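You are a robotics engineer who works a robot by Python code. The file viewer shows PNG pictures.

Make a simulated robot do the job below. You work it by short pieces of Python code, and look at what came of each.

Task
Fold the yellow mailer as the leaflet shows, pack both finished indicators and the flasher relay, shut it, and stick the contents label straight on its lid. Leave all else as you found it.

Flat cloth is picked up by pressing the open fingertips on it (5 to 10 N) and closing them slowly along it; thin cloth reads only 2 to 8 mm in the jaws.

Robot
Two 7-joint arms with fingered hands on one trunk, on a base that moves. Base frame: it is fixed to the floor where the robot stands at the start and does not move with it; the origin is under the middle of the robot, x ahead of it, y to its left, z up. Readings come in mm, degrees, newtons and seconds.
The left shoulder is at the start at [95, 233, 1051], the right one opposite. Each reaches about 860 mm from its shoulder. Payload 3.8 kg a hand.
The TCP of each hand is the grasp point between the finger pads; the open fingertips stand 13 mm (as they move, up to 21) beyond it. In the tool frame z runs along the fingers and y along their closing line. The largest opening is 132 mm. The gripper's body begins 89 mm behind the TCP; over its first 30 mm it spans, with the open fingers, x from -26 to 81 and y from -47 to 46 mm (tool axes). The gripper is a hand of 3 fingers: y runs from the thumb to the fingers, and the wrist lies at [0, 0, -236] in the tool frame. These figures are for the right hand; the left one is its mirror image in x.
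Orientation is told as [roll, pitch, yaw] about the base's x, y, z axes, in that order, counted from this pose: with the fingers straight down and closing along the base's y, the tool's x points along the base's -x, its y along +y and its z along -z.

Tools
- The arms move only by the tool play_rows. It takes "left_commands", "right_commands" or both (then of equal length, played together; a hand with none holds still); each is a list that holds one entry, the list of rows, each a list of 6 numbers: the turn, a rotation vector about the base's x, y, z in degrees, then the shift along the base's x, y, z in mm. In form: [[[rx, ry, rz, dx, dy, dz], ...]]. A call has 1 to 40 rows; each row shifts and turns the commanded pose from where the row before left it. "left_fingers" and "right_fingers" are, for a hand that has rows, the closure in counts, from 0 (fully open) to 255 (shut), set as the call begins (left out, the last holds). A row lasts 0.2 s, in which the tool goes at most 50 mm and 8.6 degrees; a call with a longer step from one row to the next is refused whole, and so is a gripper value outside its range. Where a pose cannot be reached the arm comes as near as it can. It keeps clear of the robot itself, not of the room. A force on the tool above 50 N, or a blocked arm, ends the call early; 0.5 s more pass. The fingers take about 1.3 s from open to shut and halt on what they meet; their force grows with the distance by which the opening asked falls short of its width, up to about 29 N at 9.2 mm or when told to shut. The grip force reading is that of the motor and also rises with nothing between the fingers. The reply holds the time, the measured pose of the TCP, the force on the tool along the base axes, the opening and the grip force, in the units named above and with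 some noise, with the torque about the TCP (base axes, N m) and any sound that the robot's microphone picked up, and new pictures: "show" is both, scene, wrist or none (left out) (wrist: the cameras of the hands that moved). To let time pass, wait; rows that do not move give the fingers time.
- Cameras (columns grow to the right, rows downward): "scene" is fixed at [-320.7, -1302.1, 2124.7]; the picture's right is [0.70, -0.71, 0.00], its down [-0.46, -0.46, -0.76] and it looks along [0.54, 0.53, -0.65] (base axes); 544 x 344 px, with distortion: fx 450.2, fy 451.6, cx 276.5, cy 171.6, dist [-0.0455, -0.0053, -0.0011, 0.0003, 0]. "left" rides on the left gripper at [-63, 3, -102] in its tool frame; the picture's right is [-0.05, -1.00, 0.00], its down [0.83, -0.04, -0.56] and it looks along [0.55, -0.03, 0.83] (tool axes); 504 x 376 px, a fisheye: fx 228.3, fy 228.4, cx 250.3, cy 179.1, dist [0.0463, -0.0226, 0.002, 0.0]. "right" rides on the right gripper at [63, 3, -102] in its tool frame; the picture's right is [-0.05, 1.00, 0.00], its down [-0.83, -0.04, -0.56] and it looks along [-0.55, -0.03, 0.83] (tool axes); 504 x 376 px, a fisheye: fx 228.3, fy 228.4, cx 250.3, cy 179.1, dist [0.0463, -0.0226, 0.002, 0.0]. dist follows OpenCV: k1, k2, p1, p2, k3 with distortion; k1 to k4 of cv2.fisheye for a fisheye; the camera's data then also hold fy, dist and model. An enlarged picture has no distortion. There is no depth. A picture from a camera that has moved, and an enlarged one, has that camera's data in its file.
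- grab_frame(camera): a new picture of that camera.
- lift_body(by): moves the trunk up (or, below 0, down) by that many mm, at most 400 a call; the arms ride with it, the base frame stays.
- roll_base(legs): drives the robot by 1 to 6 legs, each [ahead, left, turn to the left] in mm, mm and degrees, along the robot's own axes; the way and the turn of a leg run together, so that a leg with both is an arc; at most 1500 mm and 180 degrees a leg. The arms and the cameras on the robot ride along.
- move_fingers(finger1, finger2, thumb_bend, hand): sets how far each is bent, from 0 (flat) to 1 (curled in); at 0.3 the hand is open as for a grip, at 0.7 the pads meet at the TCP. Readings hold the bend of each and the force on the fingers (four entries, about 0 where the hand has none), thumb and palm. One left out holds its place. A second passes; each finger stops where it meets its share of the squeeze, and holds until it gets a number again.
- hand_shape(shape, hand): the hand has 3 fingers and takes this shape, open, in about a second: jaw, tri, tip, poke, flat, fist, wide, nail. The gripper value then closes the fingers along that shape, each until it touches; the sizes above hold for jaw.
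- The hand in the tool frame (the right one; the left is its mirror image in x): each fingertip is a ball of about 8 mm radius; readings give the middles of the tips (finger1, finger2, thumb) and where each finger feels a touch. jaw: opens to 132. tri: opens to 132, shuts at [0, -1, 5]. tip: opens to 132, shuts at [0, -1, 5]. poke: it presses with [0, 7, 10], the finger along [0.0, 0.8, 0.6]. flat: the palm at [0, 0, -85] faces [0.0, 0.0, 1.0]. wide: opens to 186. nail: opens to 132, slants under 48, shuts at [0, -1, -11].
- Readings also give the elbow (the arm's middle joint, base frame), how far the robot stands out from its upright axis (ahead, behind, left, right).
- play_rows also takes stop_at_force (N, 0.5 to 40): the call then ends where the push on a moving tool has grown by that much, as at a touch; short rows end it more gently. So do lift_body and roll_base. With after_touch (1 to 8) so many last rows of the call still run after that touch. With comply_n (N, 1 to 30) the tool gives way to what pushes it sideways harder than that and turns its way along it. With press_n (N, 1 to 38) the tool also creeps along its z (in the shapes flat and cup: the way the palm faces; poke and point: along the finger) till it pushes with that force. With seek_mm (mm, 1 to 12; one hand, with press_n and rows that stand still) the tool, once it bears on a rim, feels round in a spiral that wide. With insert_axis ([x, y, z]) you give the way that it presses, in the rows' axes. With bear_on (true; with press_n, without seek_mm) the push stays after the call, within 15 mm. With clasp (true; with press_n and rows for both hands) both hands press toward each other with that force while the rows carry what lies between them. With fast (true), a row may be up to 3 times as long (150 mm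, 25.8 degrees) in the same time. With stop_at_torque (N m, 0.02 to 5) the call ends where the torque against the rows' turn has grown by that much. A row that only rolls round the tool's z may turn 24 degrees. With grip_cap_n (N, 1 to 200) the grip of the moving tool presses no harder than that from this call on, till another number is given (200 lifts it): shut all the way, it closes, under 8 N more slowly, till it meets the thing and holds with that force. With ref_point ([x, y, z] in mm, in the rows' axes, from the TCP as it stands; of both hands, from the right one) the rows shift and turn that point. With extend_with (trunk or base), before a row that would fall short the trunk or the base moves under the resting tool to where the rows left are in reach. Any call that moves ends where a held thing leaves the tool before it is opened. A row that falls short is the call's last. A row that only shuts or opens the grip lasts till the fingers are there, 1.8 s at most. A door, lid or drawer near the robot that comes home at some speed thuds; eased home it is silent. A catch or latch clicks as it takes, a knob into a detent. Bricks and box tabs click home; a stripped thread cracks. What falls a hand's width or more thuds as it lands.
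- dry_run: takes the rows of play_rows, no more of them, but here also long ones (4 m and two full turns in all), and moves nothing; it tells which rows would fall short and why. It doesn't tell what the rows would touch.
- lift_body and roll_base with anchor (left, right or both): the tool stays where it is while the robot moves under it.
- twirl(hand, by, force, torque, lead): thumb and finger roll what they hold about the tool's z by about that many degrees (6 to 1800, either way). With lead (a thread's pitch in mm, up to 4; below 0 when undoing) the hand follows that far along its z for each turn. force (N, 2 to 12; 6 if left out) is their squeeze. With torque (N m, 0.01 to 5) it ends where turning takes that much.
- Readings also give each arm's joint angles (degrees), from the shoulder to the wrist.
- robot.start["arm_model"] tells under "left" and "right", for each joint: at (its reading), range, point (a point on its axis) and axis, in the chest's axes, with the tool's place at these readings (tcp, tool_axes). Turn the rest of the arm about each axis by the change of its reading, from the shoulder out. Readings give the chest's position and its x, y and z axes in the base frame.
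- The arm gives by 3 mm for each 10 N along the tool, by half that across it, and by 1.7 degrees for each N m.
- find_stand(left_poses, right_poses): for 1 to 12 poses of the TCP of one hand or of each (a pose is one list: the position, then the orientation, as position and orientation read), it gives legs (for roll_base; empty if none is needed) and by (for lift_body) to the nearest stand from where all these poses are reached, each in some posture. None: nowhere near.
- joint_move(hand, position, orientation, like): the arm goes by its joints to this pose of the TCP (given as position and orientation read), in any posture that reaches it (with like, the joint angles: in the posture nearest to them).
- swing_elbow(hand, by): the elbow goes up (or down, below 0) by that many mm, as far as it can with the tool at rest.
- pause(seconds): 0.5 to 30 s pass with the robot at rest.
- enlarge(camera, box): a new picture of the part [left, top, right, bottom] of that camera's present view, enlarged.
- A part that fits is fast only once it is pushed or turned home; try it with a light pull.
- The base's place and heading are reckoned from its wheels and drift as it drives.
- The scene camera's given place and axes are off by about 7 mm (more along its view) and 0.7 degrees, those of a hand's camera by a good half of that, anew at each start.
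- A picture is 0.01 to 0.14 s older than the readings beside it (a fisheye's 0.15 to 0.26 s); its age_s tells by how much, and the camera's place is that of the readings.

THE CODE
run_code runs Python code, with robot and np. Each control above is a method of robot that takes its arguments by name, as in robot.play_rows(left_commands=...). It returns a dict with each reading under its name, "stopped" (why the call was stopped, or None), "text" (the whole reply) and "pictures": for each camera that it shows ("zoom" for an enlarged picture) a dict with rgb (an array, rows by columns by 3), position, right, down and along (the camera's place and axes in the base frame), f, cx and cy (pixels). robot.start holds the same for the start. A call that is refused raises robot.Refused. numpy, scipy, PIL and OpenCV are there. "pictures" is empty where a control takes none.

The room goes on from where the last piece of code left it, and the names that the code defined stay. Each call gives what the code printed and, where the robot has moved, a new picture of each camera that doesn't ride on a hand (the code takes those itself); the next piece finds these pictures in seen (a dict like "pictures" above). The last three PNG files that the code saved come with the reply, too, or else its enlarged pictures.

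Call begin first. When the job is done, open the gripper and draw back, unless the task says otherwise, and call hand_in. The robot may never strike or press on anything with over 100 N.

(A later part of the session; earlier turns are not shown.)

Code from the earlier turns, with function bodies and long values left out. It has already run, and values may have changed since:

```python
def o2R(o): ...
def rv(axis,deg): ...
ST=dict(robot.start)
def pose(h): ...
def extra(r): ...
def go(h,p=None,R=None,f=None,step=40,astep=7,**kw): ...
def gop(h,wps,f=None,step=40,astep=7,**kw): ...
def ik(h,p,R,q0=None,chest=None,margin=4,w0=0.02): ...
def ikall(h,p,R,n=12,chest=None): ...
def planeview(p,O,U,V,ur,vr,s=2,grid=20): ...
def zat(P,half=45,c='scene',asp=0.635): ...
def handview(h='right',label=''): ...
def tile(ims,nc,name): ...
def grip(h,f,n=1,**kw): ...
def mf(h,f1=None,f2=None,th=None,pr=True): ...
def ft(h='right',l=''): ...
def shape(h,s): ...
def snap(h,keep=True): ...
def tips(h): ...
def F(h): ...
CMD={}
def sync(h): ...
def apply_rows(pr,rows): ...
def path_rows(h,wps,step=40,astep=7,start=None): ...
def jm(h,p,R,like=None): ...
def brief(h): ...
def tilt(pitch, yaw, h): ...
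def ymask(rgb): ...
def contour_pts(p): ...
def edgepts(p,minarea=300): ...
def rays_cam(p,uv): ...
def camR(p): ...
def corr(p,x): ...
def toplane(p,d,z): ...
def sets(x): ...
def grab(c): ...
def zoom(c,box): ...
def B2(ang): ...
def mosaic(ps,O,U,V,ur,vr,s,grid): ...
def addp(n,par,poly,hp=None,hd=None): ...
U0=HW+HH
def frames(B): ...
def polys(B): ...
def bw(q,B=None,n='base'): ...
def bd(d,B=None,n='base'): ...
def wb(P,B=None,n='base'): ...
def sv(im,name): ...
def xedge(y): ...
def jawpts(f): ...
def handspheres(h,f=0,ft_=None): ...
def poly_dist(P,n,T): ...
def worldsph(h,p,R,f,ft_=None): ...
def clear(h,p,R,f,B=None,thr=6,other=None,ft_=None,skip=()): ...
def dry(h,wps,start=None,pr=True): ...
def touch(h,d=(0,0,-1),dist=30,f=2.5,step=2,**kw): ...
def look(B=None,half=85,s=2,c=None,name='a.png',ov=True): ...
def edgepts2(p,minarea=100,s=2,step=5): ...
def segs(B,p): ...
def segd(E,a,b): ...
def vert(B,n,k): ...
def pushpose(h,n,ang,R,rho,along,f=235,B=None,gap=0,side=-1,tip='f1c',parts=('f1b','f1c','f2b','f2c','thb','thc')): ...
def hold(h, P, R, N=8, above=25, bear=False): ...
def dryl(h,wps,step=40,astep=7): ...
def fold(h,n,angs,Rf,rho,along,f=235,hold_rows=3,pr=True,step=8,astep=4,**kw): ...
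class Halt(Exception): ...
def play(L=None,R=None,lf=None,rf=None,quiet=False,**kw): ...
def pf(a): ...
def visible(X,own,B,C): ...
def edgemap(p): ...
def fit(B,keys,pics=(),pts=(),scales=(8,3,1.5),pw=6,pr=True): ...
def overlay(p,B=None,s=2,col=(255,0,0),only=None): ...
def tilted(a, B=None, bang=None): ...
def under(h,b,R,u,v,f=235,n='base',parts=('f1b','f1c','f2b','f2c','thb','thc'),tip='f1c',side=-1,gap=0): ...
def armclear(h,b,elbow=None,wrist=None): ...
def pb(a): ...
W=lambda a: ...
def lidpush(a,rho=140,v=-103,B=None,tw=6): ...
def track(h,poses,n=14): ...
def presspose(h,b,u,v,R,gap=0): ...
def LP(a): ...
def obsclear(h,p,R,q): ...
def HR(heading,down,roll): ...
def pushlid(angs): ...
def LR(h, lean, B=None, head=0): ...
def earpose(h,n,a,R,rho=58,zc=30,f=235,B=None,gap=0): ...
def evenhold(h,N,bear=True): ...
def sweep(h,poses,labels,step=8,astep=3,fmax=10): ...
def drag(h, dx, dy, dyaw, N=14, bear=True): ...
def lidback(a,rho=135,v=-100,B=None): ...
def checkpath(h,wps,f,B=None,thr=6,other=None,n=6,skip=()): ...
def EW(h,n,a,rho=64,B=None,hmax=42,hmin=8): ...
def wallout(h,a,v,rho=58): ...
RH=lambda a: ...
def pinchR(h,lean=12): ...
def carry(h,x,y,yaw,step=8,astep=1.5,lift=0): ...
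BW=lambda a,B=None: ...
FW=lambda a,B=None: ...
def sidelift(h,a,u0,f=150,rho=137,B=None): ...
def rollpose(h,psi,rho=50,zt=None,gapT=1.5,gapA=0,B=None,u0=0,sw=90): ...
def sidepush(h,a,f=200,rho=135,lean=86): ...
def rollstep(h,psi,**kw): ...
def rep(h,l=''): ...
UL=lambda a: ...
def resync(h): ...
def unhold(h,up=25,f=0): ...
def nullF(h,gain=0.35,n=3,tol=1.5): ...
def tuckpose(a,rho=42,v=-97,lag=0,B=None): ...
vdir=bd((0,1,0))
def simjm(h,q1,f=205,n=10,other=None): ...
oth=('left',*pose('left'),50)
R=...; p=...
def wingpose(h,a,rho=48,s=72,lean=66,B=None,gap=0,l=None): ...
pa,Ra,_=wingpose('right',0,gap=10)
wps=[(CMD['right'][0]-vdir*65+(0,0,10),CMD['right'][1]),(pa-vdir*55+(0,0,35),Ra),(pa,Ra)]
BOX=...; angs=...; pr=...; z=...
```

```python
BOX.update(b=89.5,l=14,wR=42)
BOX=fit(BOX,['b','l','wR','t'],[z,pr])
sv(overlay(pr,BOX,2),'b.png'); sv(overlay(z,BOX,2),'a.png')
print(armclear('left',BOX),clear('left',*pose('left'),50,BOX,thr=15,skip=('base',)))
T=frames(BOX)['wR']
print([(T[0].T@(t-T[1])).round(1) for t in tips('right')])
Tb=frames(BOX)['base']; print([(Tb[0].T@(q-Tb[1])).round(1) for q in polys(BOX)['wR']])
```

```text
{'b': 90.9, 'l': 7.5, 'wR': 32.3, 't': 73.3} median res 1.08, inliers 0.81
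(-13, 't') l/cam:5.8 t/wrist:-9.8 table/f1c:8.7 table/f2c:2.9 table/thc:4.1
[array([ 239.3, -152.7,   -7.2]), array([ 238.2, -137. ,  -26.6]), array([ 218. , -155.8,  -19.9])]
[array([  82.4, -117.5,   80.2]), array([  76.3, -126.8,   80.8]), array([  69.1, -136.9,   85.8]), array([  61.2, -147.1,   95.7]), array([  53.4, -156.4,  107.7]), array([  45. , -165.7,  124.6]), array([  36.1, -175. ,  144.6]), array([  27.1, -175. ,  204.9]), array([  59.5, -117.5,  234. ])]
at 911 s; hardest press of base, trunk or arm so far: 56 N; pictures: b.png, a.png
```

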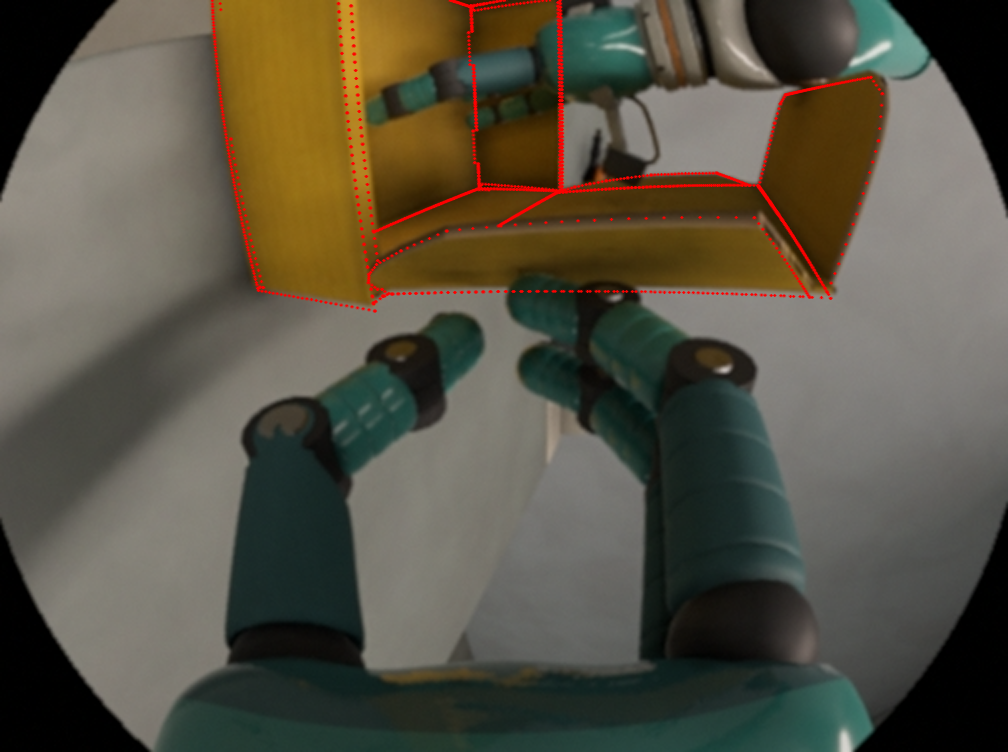

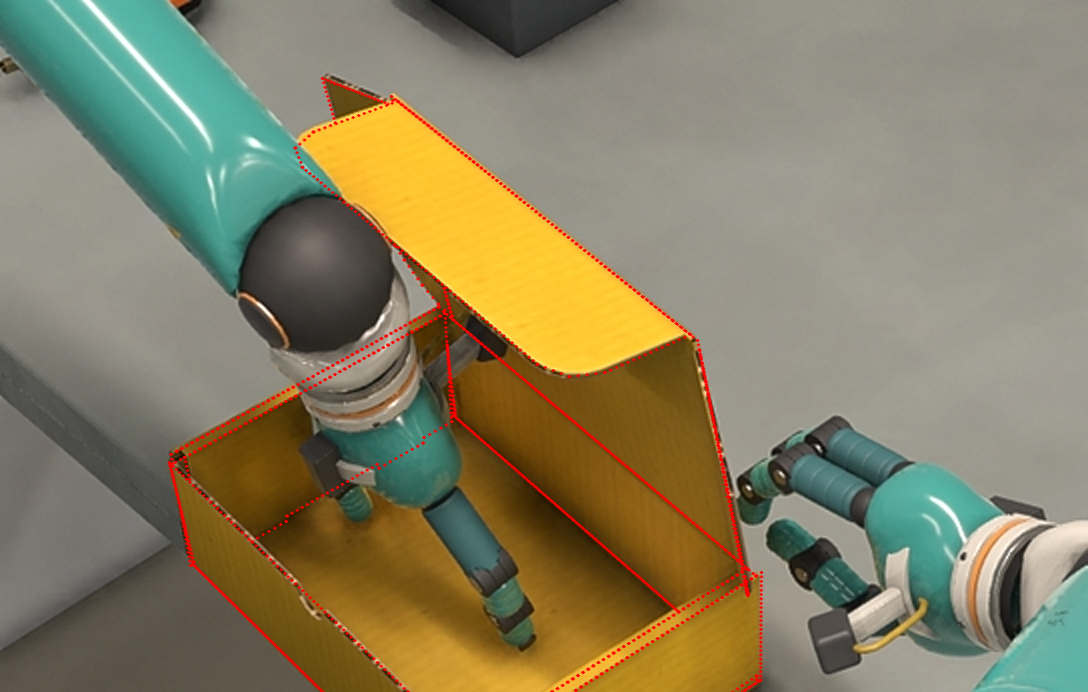

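```python
def wp2(h,a,rho=None,gap=0):
    b=dict(BOX,b=np.interp(a,[32,70,95,128],[91,90,87,86]),l=np.interp(a,[32,70,95,128],[7.5,5.5,1,-2]))
    return wingpose(h,a,rho=rho or np.interp(a,[32,60],[38,48]),B=b,gap=gap)
print(CMD['right'][0],wp2('right',32)[0],wp2('right',42)[0])
angs=[42,52,62,72,82]
sweep('right',[wp2('right',a)[:2] for a in angs],angs,fmax=10)
BOX.update(wR=78,l=4,b=89)
z=zat(bw((60,0,150)),70); pr=snap('right',False)
BOX=fit(BOX,['b','l','wR','t'],[z,pr])
sv(overlay(pr,BOX,2),'b.png'); sv(overlay(z,BOX,2),'a.png')
T=frames(BOX)['wR']
print([(T[0].T@(t-T[1])).round(1) for t in tips('right')])
```

```text
[ 499.8 -507.   947.9] [ 500.1 -512.   942.5] [ 492.8 -511.4  941.6]
42 F [ 4.4 -2.2  1. ] [4.1, 0.0, 0.1, 0.0, 0.0, 0.0] other [ 451.2 -312.8  817.1] [-1.6 -0.4 20.4]
52 F [ 2.5 -1.9  1.4] [3.2, 0.1, 0.1, 0.0, 0.1, 0.0] other [ 451.2 -312.8  817.1] [-1.1 -0.6 20.4]
62 F [ 2.6 -2.2 -0.3] [3.0, 0.1, 0.0, 0.0, 0.0, 0.1] other [ 451.2 -312.8  817.1] [-1.7 -0.7 20. ]
72 F [ 1.7 -2.1 -0.9] [2.6, 0.0, 0.1, 0.0, 0.0, 0.0] other [ 451.3 -312.7  817. ] [-1.9  0.  19.6]
82 F [ 0.7 -2.5 -0.3] [2.0, 0.0, 0.0, 0.0, 0.0, 0.0] other [ 451.3 -312.9  816.9] [-1.7 -1.  19.5]
{'b': 92.2, 'l': 3.5, 'wR': 92.0, 't': 71.5} median res 1.21, inliers 0.76
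[array([ 242.7, -160.2,  -14.1]), array([ 238.4, -136.3,  -13.7]), array([ 217.8, -151.7,  -25.7])]
at 917 s; hardest press of base, trunk or arm so far: 56 N; pictures: scene, b.png, a.png
```

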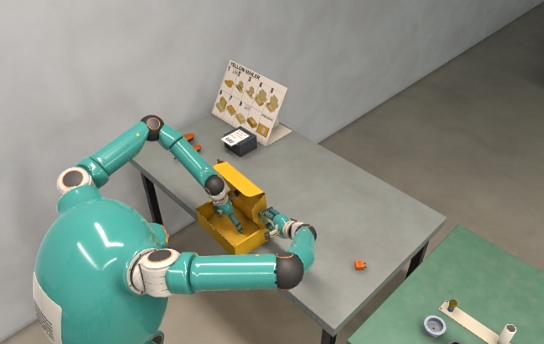

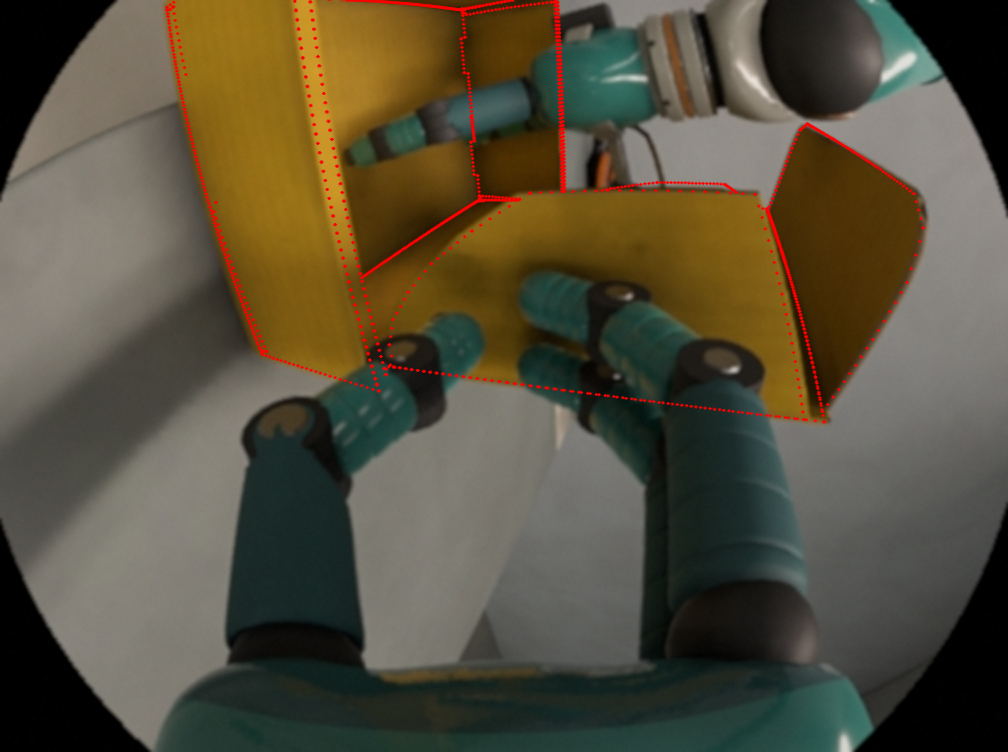

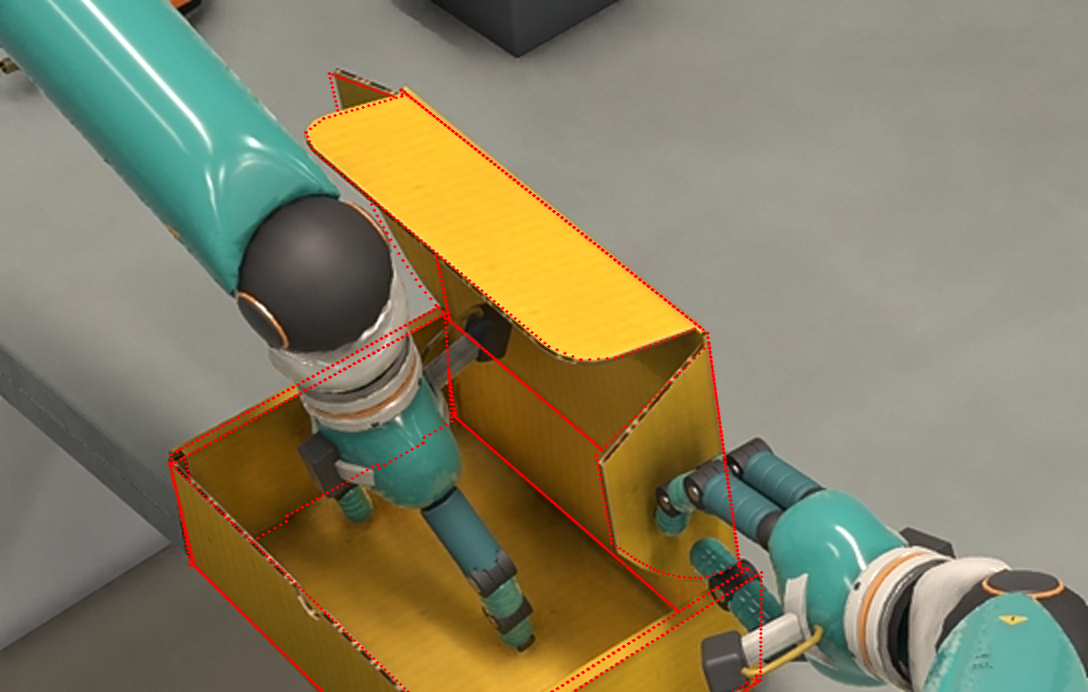

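```python
BOX=fit(BOX,['x','y','yaw','b','l','wR','t','f'],[z,pr])
def wp2(h,a,rho=48,gap=0):
    b=dict(BOX,b=np.interp(a,[85,128],[91,88]),l=np.interp(a,[85,128],[3.5,0]))
    return wingpose(h,a,rho=rho,B=b,gap=gap)
angs=[95,105,115,123]
sweep('right',[wp2('right',a)[:2] for a in angs],angs,fmax=10)
BOX.update(wR=123,l=0,b=88)
z=zat(bw((60,0,150)),70); pr=snap('right',False)
BOX=fit(BOX,['b','l','wR','t'],[z,pr])
sv(overlay(pr,BOX,2),'b.png'); sv(overlay(z,BOX,2),'a.png')
T=frames(BOX)['wR']
print([(T[0].T@(t-T[1])).round(1) for t in tips('right')])
```

```text
{'x': 441.0, 'y': -347.1, 'yaw': -5.7, 'b': 92.5, 'l': 2.7, 'wR': 88.4, 't': 73.1, 'f': 85.9} median res 0.91, inliers 0.85
95 F [ 0.5 -1.7 -0. ] [1.3, 0.0, 0.0, 0.1, 0.0, 0.0] other [ 451.3 -312.6  817.2] [-1.3 -0.5 19.9]
105 F [ 0.1 -2.5 -0.2] [0.4, 2.1, 0.0, 0.0, 0.0, 0.1] other [ 451.3 -312.6  817.2] [-1.6  0.  20. ]
115 F [-0.4 -2.9 -0.1] [0.1, 2.5, 0.0, 0.0, 0.1, 0.0] other [ 451.4 -312.6  816.9] [-0.7 -0.8 19.6]
123 F [-0.7 -2.6 -0.7] [0.1, 3.0, 0.0, 0.0, 0.0, 0.0] other [ 451.5 -312.8  817. ] [-0.1 -0.5 19.5]
{'b': 92.7, 'l': -4.8, 'wR': 131.2, 't': 71.5} median res 1.13, inliers 0.79
[array([ 236.3, -180. ,  -23.2]), array([ 237.4, -159.5,  -11. ]), array([ 214.4, -164. ,  -27.4])]
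at 923 s; hardest press of base, trunk or arm so far: 56 N; pictures: scene, b.png, a.png
```

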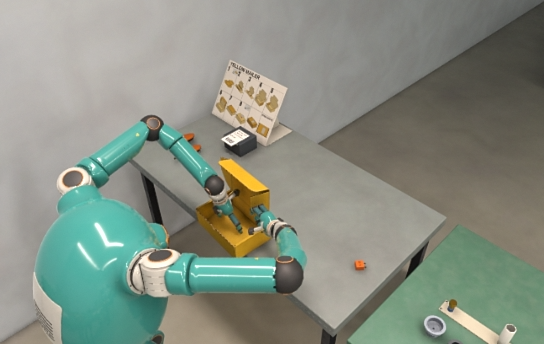

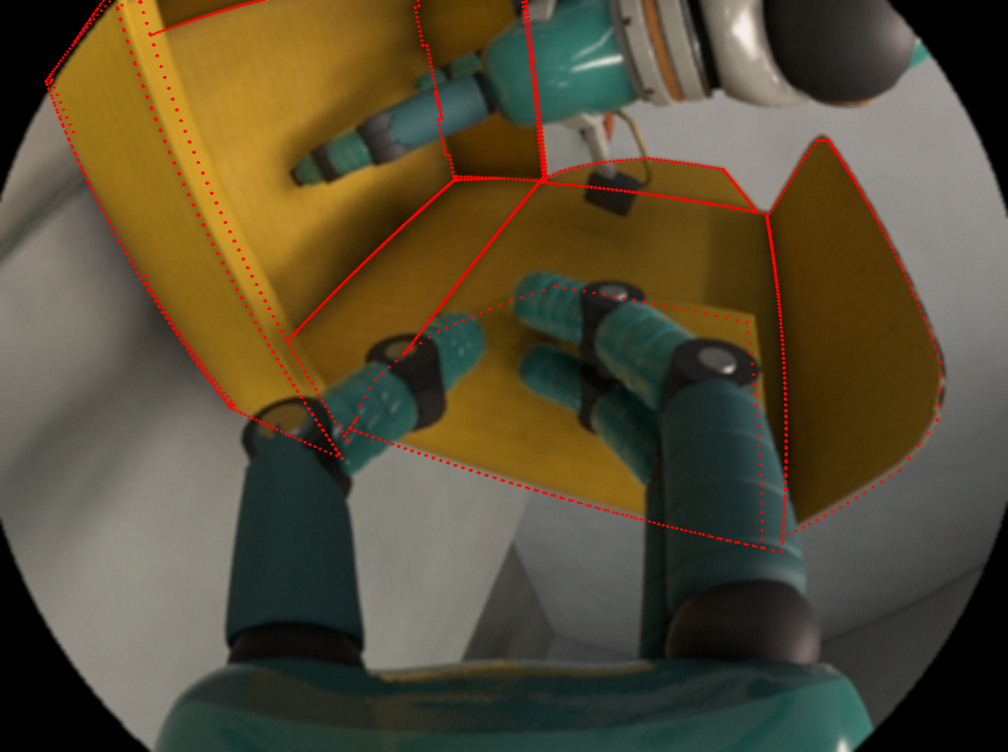

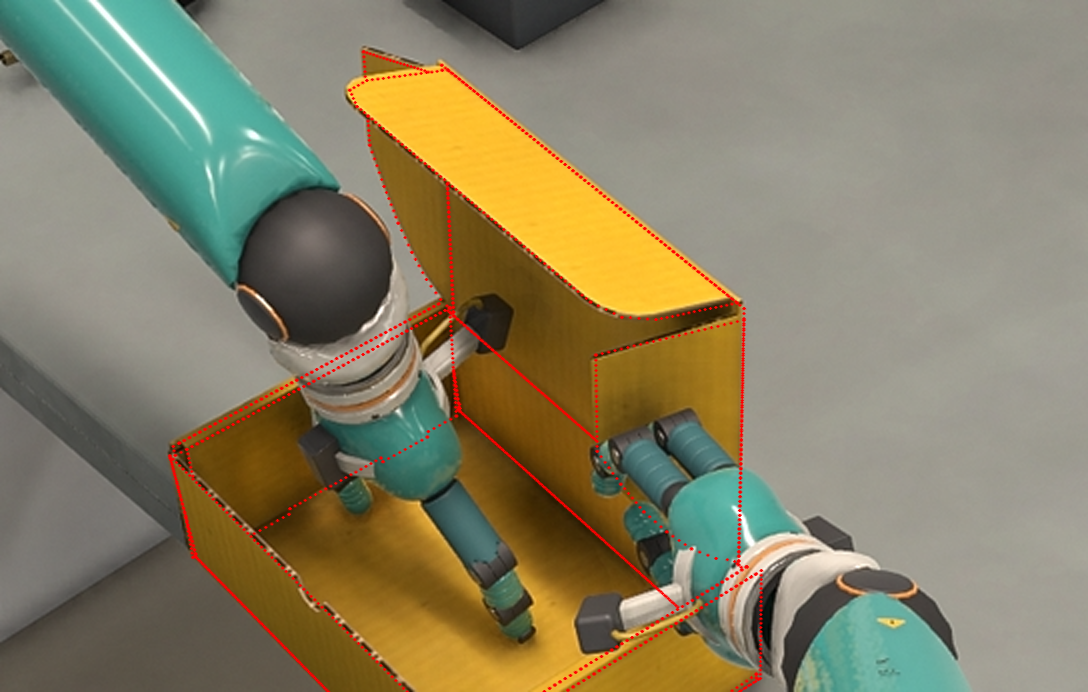

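```python
wps=[wp2('right',a)[:2] for a in (110,95,85)]+[wp2('right',80,gap=50)[:2]]
gop('right',wps,step=10,astep=4); resync('right')
BOX.update(wR=90,l=-2,b=91)
z=zat(bw((60,0,150)),70); pr=snap('right',False)
BOX=fit(BOX,['x','y','yaw','b','l','wR','t','wL','f'],[z,pr])
sv(overlay(pr,BOX,2),'b.png'); sv(overlay(z,BOX,2),'a.png')
```

```text
R p [ 465.8 -542.7  942.8] err [-0.6 -0.7  0.8] o [66.  -0.2 -7.4] F [-0.2 -0.2  0.5] w 8.6 ff [0.1, 0.1, 0.1, 0.0, 0.0, 0.0] q [92, 78, -101, 88, 3, 50, 68]
{'x': 441.7, 'y': -345.3, 'yaw': -5.5, 'b': 92.3, 'l': -3.6, 'wR': 90.1, 't': 72.3, 'wL': -0.2, 'f': 85.9} median res 0.78, inliers 0.89
at 927 s; hardest press of base, trunk or arm so far: 56 N; pictures: scene, b.png, a.png
```

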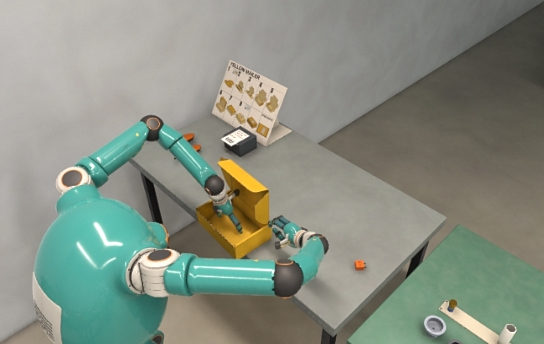

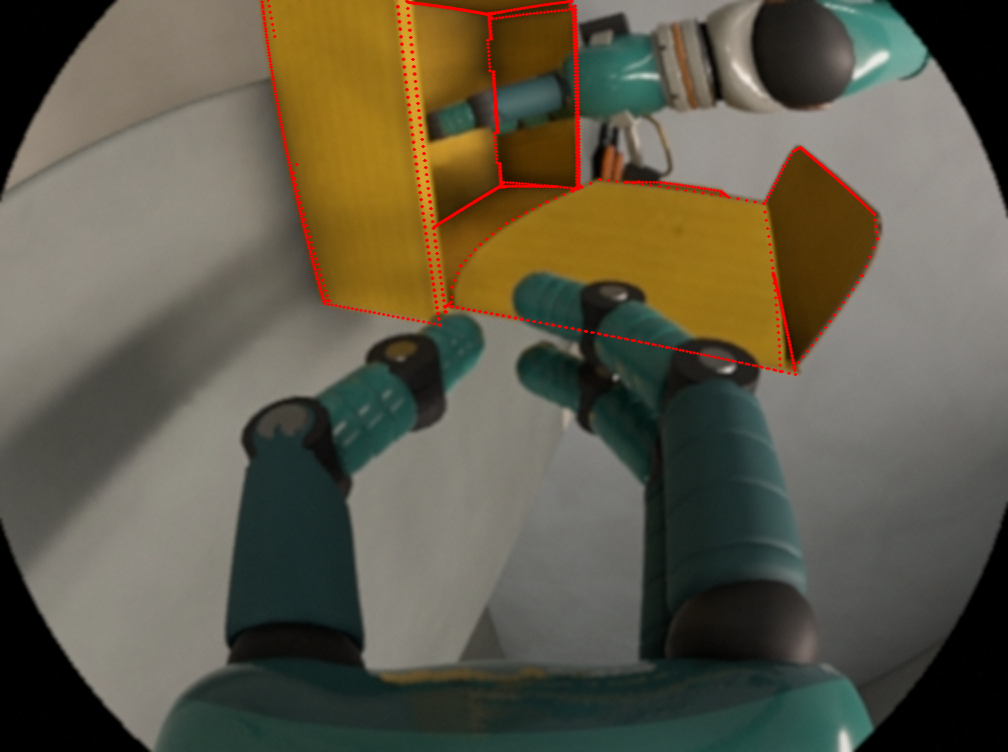

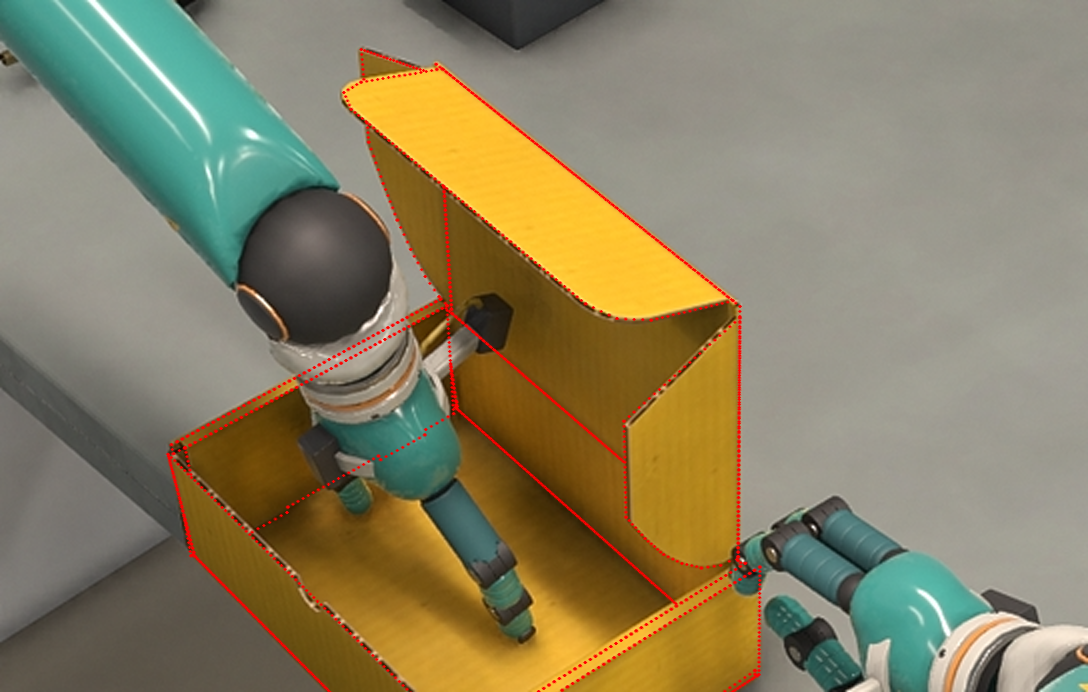

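```python
def tilt2(pitch,yaw,h):
    # camera on the robot's side
    return rv((0,0,1),yaw)@rv((0,1,0),-pitch)@o2R([0,0,180 if h=='left' else 0])
pl,Rl=pose('left')
yaw=BOX['yaw']
RLw=LR('left',66,head=5)
pw0=wingpose('left',0,gap=10)[0]
wl=[(pl+(0,0,25),Rl),(pl+(-22,0,95),Rl),(pl+(-70,40,130),Rl),(pl+(-70,200,150),Rl),(pl+(-50,260,170),rv((0,0,1),-90)@Rl)]
checkpath('left',wl,50,thr=12)
print(ST['left_joint angles'])
for sg in (-90,90):
    Rm=rv((0,0,1),sg)@tilt(0,yaw,'left')
    w=wl[:4]+[(pl+(-40,260,170),Rm),(pl+(0,260,170),LR('left',40)),(pw0+vdir*55+(0,0,35),RLw),(pw0,RLw)]+[wingpose('left',a)[:2] for a in (40,80,125)]
    print(sg); dry('left',w)
Rh=tilt2(10,yaw,'right'); ph=bw((-8,-30,0))+(0,0,17)
print(clear('right',ph,Rh,50,thr=15))
wr=[(CMD['right'][0]+(-40,-20,40),CMD['right'][1]),(bw((-40,-190,150)),LR('right',25)),(bw((-25,-30,135)),Rh),(ph+(0,0,25),Rh),(ph,Rh)]
checkpath('right',wr,50,thr=10); dry('right',wr)
```

```text
  near 0 0.17 base/f1c:10.8 base/f2c:5 base/thc:6.2 table/f2c:7.5 table/thc:8.7
  near 0 0.33 base/f2c:8.9 base/thc:10.1 table/f2c:11.4
  near 1 0.83 t/cam:9.1
  near 1 1.0 t/cam:-0.8
  near 2 0.17 t/cam:-3.5
  near 2 0.33 t/cam:-4.4
  near 2 0.5 t/cam:1.3
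  near 2 0.67 t/cam:10
[113.9, 35.1, -112.3, 96.9, -97.6, 52.0, -5.7]
-90
left hand would fall short: row 6, 7, 8, 9, 10, 11 (row 6: joint 7 at its end (1 is at the shoulder); short by 27.0 mm and 65.0 degrees; another posture of the arm reaches the last pose; with extend_with the robot looks for a place from which the rows are in reach)
90
left hand would fall short: row 7, 8 (row 7: the arm is stretched; short by 25.0 mm and 4.0 degrees; another posture of the arm reaches the last pose; with extend_with the robot looks for a place from which the rows are in reach)
base/f1c:1 base/f2c:5.2 base/thc:4.1 f/cam:9.5 table/f1c:3.5 table/f2c:7.7 table/thc:6.6
  near 4 0.67 base/f1c:9.3
  near 4 0.83 base/f1c:5.2 base/f2c:9.3 base/thc:8.2 table/f1c:7.7
  near 4 1.0 base/f1c:1 base/f2c:5.2 base/thc:4.1 f/cam:9.5 table/f1c:3.5 table/f2c:7.7 table/thc:6.6
right hand would fall short: row 3, 4, 5 (row 3: the arm would meet the other arm; short by 23.0 mm and 4.0 degrees; the last pose is in reach with the trunk moved by -150.0 mm; with extend_with the robot looks for a place from which the rows are in reach)
at 927 s; hardest press of base, trunk or arm so far: 56 N; pictures: scene
```

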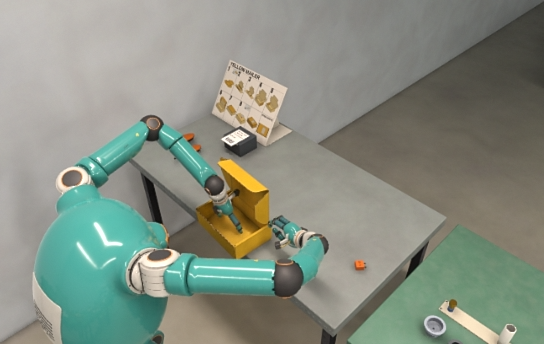

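```python
print({k:v for k,v in ST.items() if 'stand' in k or 'base' in k})
wl=[(pl+(0,0,25),Rl),(pl+(-35,0,72),Rl),(pl+(-75,10,95),Rl),(pl+(-85,60,110),Rl),(pl+(-80,200,130),Rl)]
checkpath('left',wl,50,thr=12)
Rm=rv((0,0,1),90)@tilt(0,yaw,'left')
w2=[(pl+(-50,250,150),Rm),(pl+(-30,250,160),LR('left',40))]
checkpath('left',wl+w2,50,thr=12)
if dry('left',wl+w2):
    unhold('left',25,50)
    gop('left',wl[1:],step=20)
    gop('left',w2)
    resync('left')
    checkpath('right',wr,50,thr=8); 
    if dry('right',wr):
        gop('right',wr[:3],f=50,step=25)
        z=zat(bw((60,0,150)),70); pr=snap('right',False)
        BOX=fit(BOX,['x','y','yaw','b','l','wR','t','wL','f'],[z,pr])
        sv(overlay(pr,BOX,2),'b.png'); sv(overlay(z,BOX,2),'a.png')
```

```text
{'stands out': [558.0, 280.0, 337.0, 568.0], 'hardest press of base, trunk or arm so far': '56 N'}
  near 0 0.17 base/f1c:10.8 base/f2c:5 base/thc:6.2 table/f2c:7.5 table/thc:8.7
  near 0 0.33 base/f2c:8.9 base/thc:10.1 table/f2c:11.4
  near 0 0.17 base/f1c:10.8 base/f2c:5 base/thc:6.2 table/f2c:7.5 table/thc:8.7
  near 0 0.33 base/f2c:8.9 base/thc:10.1 table/f2c:11.4
every row is in reach
L p [ 372.9 -111.4  948.1] err [1.4 1.2 1. ] o [  1.2 -14.4  -6.2] F [ 0.2  0.4 -0.7] w 103.1 ff [0.0, 0.0, 0.0, 0.0, 0.0, 0.1] q [127, 82, -116, 131, -95, 59, -22]
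L p [421.  -61.2 977.6] err [-0.5  1.4  0.5] o [ 39.8  -0.2 174.5] F [ 0.6  0.  -0.6] w 103.1 ff [0.0, 0.1, 0.0, 0.0, 0.0, 0.0] q [117, 86, -120, 90, -24, 64, 83]
  near 4 0.83 base/f1c:5.2 table/f1c:7.7
  near 4 1.0 base/f1c:1 base/f2c:5.2 base/thc:4.1 table/f1c:3.5 table/f2c:7.7 table/thc:6.6
every row is in reach
R p [ 414.9 -373.4  938.3] err [ 1.  -0.7  1.3] o [  0.1 -10.   -5.7] F [ 0.  -0.1  0.1] w 105.5 ff [0.0, 0.1, 0.1, 0.1, 0.0, 0.1] q [144, 33, -127, 104, -62, 44, 173]
{'x': 439.9, 'y': -343.5, 'yaw': -5.4, 'b': 90.4, 'l': -1.7, 'wR': 87.1, 't': 72.9, 'wL': 1.9, 'f': 87.0} median res 0.69, inliers 0.84
at 945 s; hardest press of base, trunk or arm so far: 56 N; pictures: scene, b.png, a.png
```

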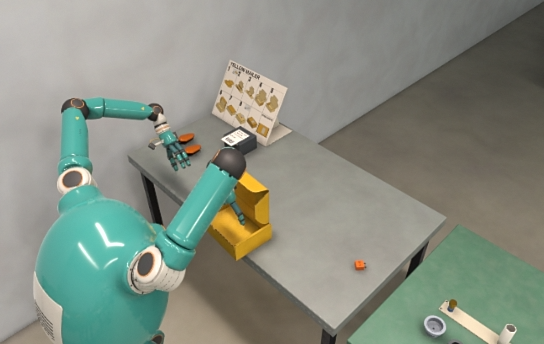

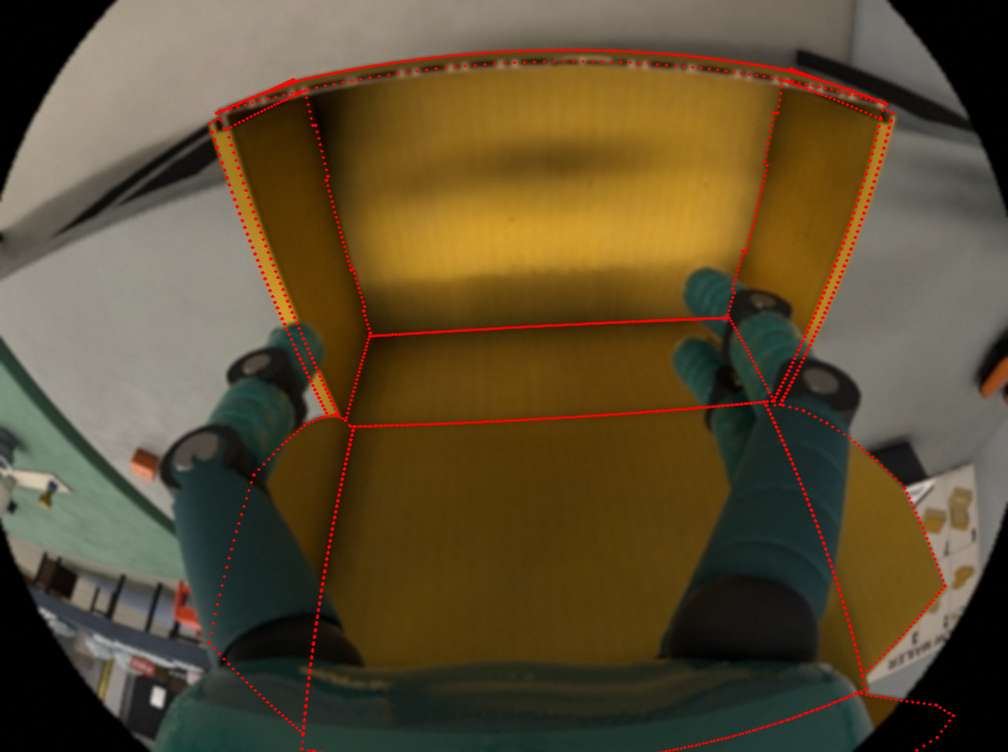

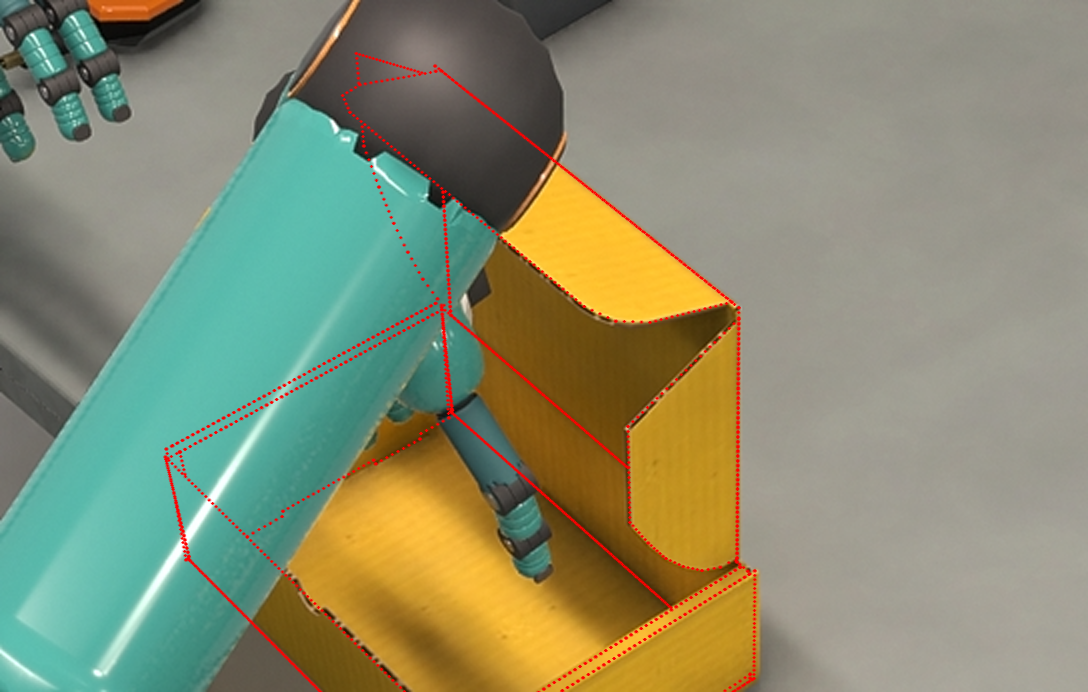

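```python
Rh=tilt2(10,BOX['yaw'],'right')
for u in (-8,0,8,16):
    print(u,clear('right',bw((u,-30,0))+(0,0,17),Rh,50,thr=25,skip=('base',)))
ph=bw((4,-30,0))
if dry('right',[(ph+(-8,0,60),Rh),(ph+(0,0,17),Rh)]):
    go('right',ph+(-8,0,60),Rh,step=20)
    hold('right',ph,Rh,N=20,bear=True); evenhold('right',20)
oth=('right',*pose('right'),50)
def wingpose(h,a,rho=48,s=72,lean=64,B=None,gap=0,l=None):
    n='wR' if h=='right' else 'wL'
    b=dict(B or BOX)
    if l is not None: b['l']=l
    R=LR(h,lean,head=np.interp(a,[0,60,125],[1,-2,-12]))
    p1,b1=pushpose(h,n,a,R,rho,U0+s,f=240,B=b,gap=gap,tip='f1c')
    p2,b1=pushpose(h,n,a,R,rho,U0+s,f=240,B=b,gap=gap,tip='f2c')
    w=np.clip((a-65)/50,0,1)
    return p1*(1-w)+p2*w,R,b1
vdir=bd((0,1,0))
pa,Ra,_=wingpose('left',0,gap=10)
wps=[(CMD['left'][0]+(40,-20,10),LR('left',55)),(pa+vdir*50+(0,0,35),Ra),(pa,Ra)]
checkpath('left',wps,240,thr=9,other=oth)
for a in (0,20,40,60,80,100,115,128):
    p,R,b=wingpose('left',a); print(a,p,clear('left',p,R,240,b,thr=6,other=oth),'|',clear('right',*pose('right'),50,b,thr=15,skip=('base',)))
dry('left',wps+[wingpose('left',a)[:2] for a in (0,40,80,128)])
```

```text
-8 f/cam:9.5 t/wrist:23.4 efR/tha:24.7 efR/thb:22.5 efR/thc:23 sR/thb:24.6 iR/tha:21.1 iR/thb:18.2 iR/thc:18.7 table/f1b:21.1 table/f1c:3.5 table/f2c:7.7 table/thb:24.8 table/thc:6.6
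0 f/cam:10 t/wrist:15.6 efR/tha:24.7 efR/thb:22.7 efR/thc:23.2 ebR/thb:23.3 ebR/thc:23.8 sR/thb:24.6 iR/tha:21.1 iR/thb:18.2 iR/thc:18.7 table/f1b:21.1 table/f1c:3.5 table/f2c:7.7 table/thb:24.8 table/thc:6.6
8 f/cam:12.8 t/wrist:7.9 efR/thb:24.6 ebR/thb:22.5 ebR/thc:23 sR/thb:24.6 iR/tha:21.1 iR/thb:18.2 iR/thc:18.7 table/f1b:21.1 table/f1c:3.5 table/f2c:7.7 table/thb:24.8 table/thc:6.6
16 f/cam:17.2 t/wrist:0.3 ebR/tha:24.8 ebR/thb:22.5 ebR/thc:23 sR/thb:24.6 iR/tha:21.1 iR/thb:18.2 iR/thc:18.7 table/f1b:21.1 table/f1c:3.5 table/f2c:7.7 table/thb:24.8 table/thc:6.6
every row is in reach
R p [ 432.2 -373.9  862.4] err [-0.9 -0.2  0.4] o [  0.1 -10.   -5.8] F [0.6 0.  0. ] w 105.5 ff [0.1, 0.0, 0.0, 0.0, 0.1, 0.0] q [138, 25, -134, 99, -63, 34, 173]
R p [ 442.4 -372.1  817. ] err [0. 0. 0.] o [  1.2 -10.   -5.5] F [-2.7 -2.  16.5] w 106.4 ff [14.5, 0.0, 0.0, 0.0, 5.9, 0.1] q [133, 21, -137, 94, -64, 30, 172]
hold [9.7, 0.0, 0.0, 0.0, 8.6, 0.0]
0 [ 563.  -181.5  945.1] wL/f1a:0.4 wL/f1b:0 wL/f1c:0.7 | f/cam:9.6 t/wrist:11.4 table/f1c:2.4 table/f2c:6.6 table/thc:3.6
20 [ 545.1 -179.4  945.5] wL/f1b:-0 wL/f1c:0.1 | f/cam:9.6 t/wrist:11.4 table/f1c:2.4 table/f2c:6.6 table/thc:3.6
40 [ 528.4 -183.3  945.9] wL/f1b:0.6 wL/f1c:-0 | f/cam:9.6 t/wrist:11.4 table/f1c:2.4 table/f2c:6.6 table/thc:3.6
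60 [ 514.3 -192.6  946.2] wL/f1b:1.2 wL/f1c:-0 | f/cam:9.6 t/wrist:11.4 table/f1c:2.4 table/f2c:6.6 table/thc:3.6
80 [ 496.7 -205.6  946.4] wL/f1b:-0.2 wL/f1c:-1.9 wL/f2c:4.4 | f/cam:9.6 t/wrist:11.4 table/f1c:2.4 table/f2c:6.6 table/thc:3.6
100 [ 482.  -221.9  946.5] wL/f1b:2.7 wL/f1c:0.8 wL/f2b:1.9 wL/f2c:0 | f/cam:9.6 t/wrist:11.4 table/f1c:2.4 table/f2c:6.6 table/thc:3.6
115 [ 474.9 -235.7  946.4] wL/f2b:1.9 wL/f2c:0 | f/cam:9.6 t/wrist:11.4 table/f1c:2.4 table/f2c:6.6 table/thc:3.6
128 [ 477.7 -246.7  946.3] wL/f2b:1.9 wL/f2c:-0 | f/cam:9.6 t/wrist:11.4 table/f1c:2.4 table/f2c:6.6 table/thc:3.6
left hand would fall short: row 2 (row 2: the arm is stretched; short by 5.0 mm and 0.0 degrees; another posture of the arm reaches the last pose; with extend_with the robot looks for a place from which the rows are in reach)
at 952 s; hardest press of base, trunk or arm so far: 56 N; pictures: scene
```

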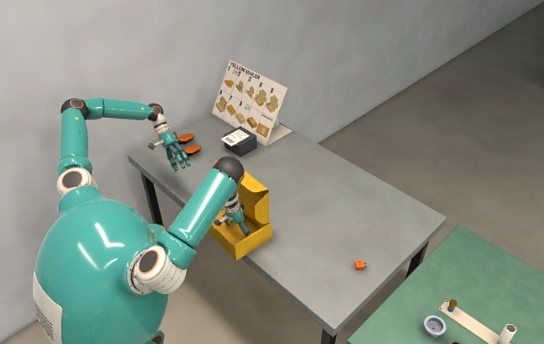

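```python
pa,Ra,_=wingpose('left',0,gap=7)
wps=[(CMD['left'][0]+(40,-20,10),LR('left',55)),(pa+vdir*42+(0,0,40),LR('left',56,head=0)),(pa,Ra)]
checkpath('left',wps,240,thr=5,other=oth)
def wp3(h,a,gap=0):
    b=dict(BOX,b=np.interp(a,[0,32,70,95,128],[90.4,91.5,92,92,92]),l=np.interp(a,[0,32,70,95,128],[-1.7,5,4.5,1,-4]))
    return wingpose(h,a,rho=np.interp(a,[0,32,60],[50,48,49]),B=b,gap=gap)
if dry('left',wps+[wp3('left',a)[:2] for a in (0,40,80,128)]):
    gop('left',wps[:1],f=240)
    gop('left',wps[1:],step=25)
    angs=[6,12,20,28,36,46,58,70]
    sweep('left',[wp3('left',a)[:2] for a in angs],angs,fmax=10)
    BOX.update(wL=68,l=4.5,b=92)
    z=zat(bw((60,0,150)),70); pl_=snap('left',False); pr=snap('right',False)
    BOX=fit(BOX,['x','y','yaw','b','l','wL','t'],[z,pl_,pr])
    sv(overlay(pl_,BOX,2),'b.png'); sv(overlay(pr,BOX,2),'a.png')
```

```text
every row is in reach
L p [460.7 -82.3 988.8] err [-0.7 -0.6  0.8] o [ 54.9   0.1 174.5] F [-1.1 -0.1 -0.3] w 13.5 ff [0.0, 0.0, 0.0, 0.0, 0.0, 0.0] q [108, 80, -112, 77, -8, 72, 73]
L p [ 569.3 -183.7  946. ] err [-0.7 -1.5  1. ] o [ 64.3   0.1 173.8] F [-0.4  0.8  0.1] w 7.9 ff [0.0, 0.0, 0.1, 0.0, 0.1, 0.1] q [95, 47, -101, 32, 1, 86, 72]
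6 F [ 0.7 -0.3 -0.7] [0.8, 0.0, 0.0, 0.0, 0.0, 0.0] other [ 443.5 -371.9  816.8] [-3.2 -0.6 18.6]
12 F [ 1.4  0.1 -0.6] [1.4, 0.0, 0.0, 0.1, 0.0, 0.0] other [ 443.5 -372.   816.9] [-2.9 -0.9 18.5]
20 F [ 3.6 -0.6 -0.2] [3.2, 0.0, 0.1, 0.1, 0.0, 0.0] other [ 443.2 -372.   816.8] [-3.2 -0.1 20.9]
28 F [3.6 0.4 0.4] [3.0, 0.1, 0.0, 0.0, 0.0, 0.1] other [ 443.3 -372.   816.6] [-3.2 -0.7 20.7]
36 F [2.4 0.9 0.7] [2.8, 0.1, 0.0, 0.0, 0.1, 0.0] other [ 443.3 -372.1  816.6] [-3.1 -1.5 20.2]
46 F [2.7 1.1 0. ] [2.6, 0.0, 0.0, 0.0, 0.1, 0.0] other [ 443.3 -372.3  816.4] [-3.1 -0.7 19.5]
58 F [2.  1.4 0.4] [2.1, 0.0, 0.0, 0.0, 0.1, 0.0] other [ 443.4 -371.9  817. ] [-3.3 -1.1 20.7]
70 F [ 0.8  1.3 -0.3] [1.6, 0.0, 0.0, 0.0, 0.1, 0.0] other [ 443.5 -371.5  816.5] [-2.8 -0.4 20.1]
{'x': 443.0, 'y': -343.4, 'yaw': -5.4, 'b': 91.6, 'l': 2.6, 'wL': 76.1, 't': 71.9} median res 1.01, inliers 0.68
at 965 s; hardest press of base, trunk or arm so far: 56 N; pictures: scene, b.png, a.png
```

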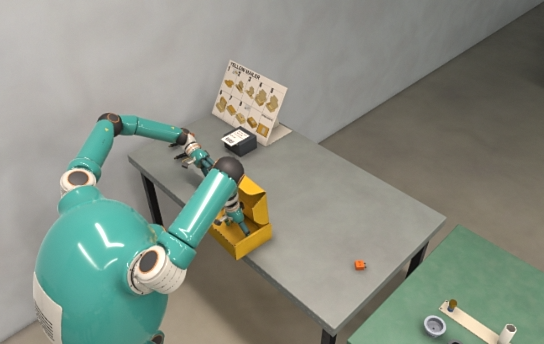

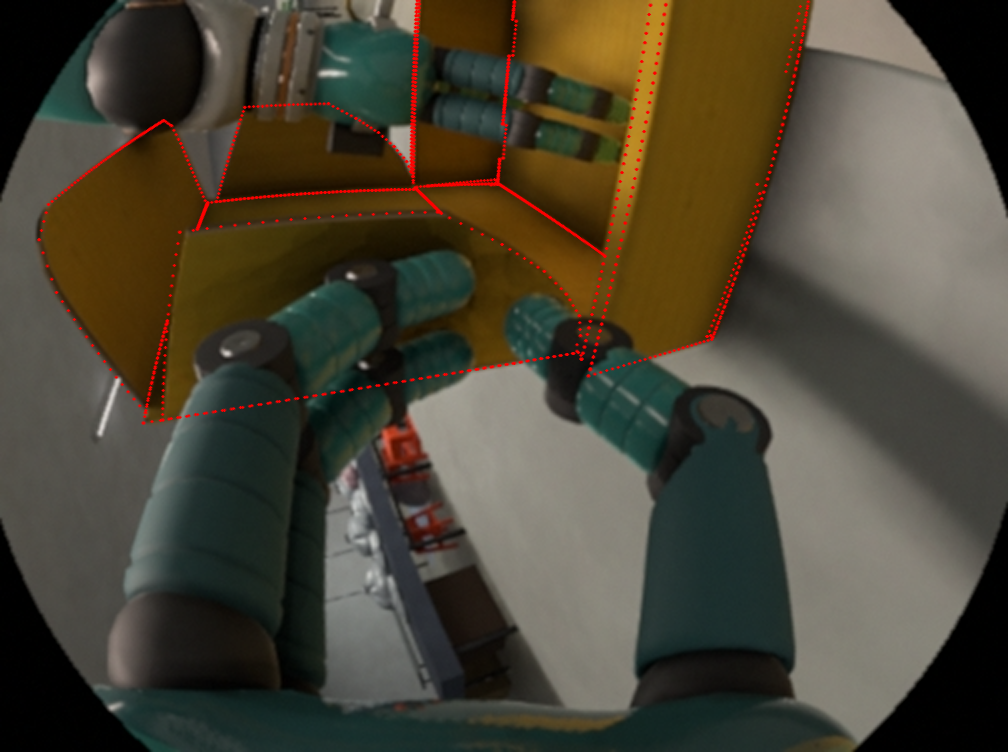

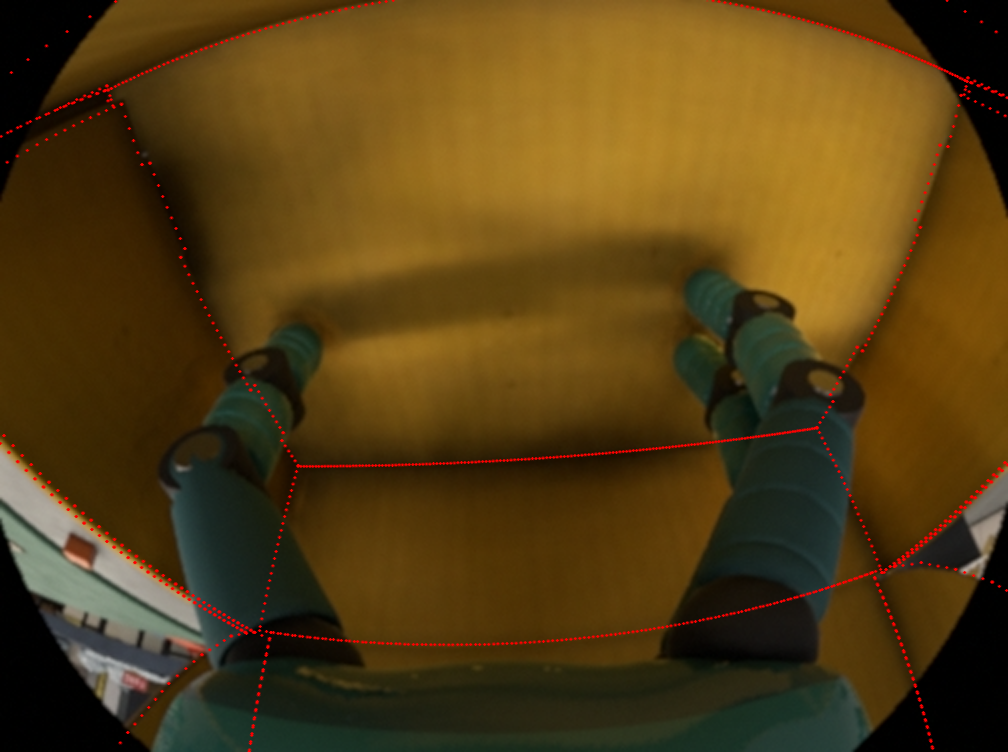

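```python
def wp3(h,a,gap=0):
    b=dict(BOX,b=92,l=np.interp(a,[70,95,128],[3,0.5,-4]))
    return wingpose(h,a,rho=49,B=b,gap=gap)
angs=[84,96,106,116,123]
sweep('left',[wp3('left',a)[:2] for a in angs],angs,fmax=10)
BOX.update(wL=126,l=-4,b=92)
z=zat(bw((60,0,150)),70); pl_=snap('left',False)
BOX=fit(BOX,['b','l','wL','t'],[z,pl_])
sv(overlay(pl_,BOX,2),'b.png')
T=frames(BOX)['wL']
print([(T[0].T@(t-T[1])).round(1) for t in tips('left')])
```

```text
84 F [ 0.6  1.4 -0.5] [1.8, 0.0, 0.0, 0.1, 0.0, 0.0] other [ 443.5 -371.9  816.8] [-3.3 -1.2 20.2]
96 F [ 0.3  0.8 -0.3] [1.5, 0.0, 0.0, 0.1, 0.0, 0.0] other [ 443.5 -371.6  816.7] [-2.8 -0.8 20.1]
106 F [0.3 2.3 0.2] [0.3, 2.2, 0.1, 0.0, 0.1, 0.1] other [ 443.5 -371.8  816.8] [-2.6 -1.4 20.4]
116 F [ 0.7  2.8 -0.3] [0.1, 2.5, 0.0, 0.0, 0.0, 0.0] other [ 443.5 -371.9  816.9] [-2.7 -1.2 20.4]
123 F [ 0.2  2.8 -0.2] [0.0, 2.5, 0.0, 0.1, 0.0, 0.0] other [ 443.6 -371.7  816.9] [-3.  -1.  20.3]
{'b': 93.3, 'l': -4.3, 'wL': 124.5, 't': 73.1} median res 1.06, inliers 0.74
[array([234. , 185.1, -17.6]), array([235.6, 163.2,  -8.9]), array([212.8, 169.8, -24.2])]
at 970 s; hardest press of base, trunk or arm so far: 56 N; pictures: scene, b.png
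```

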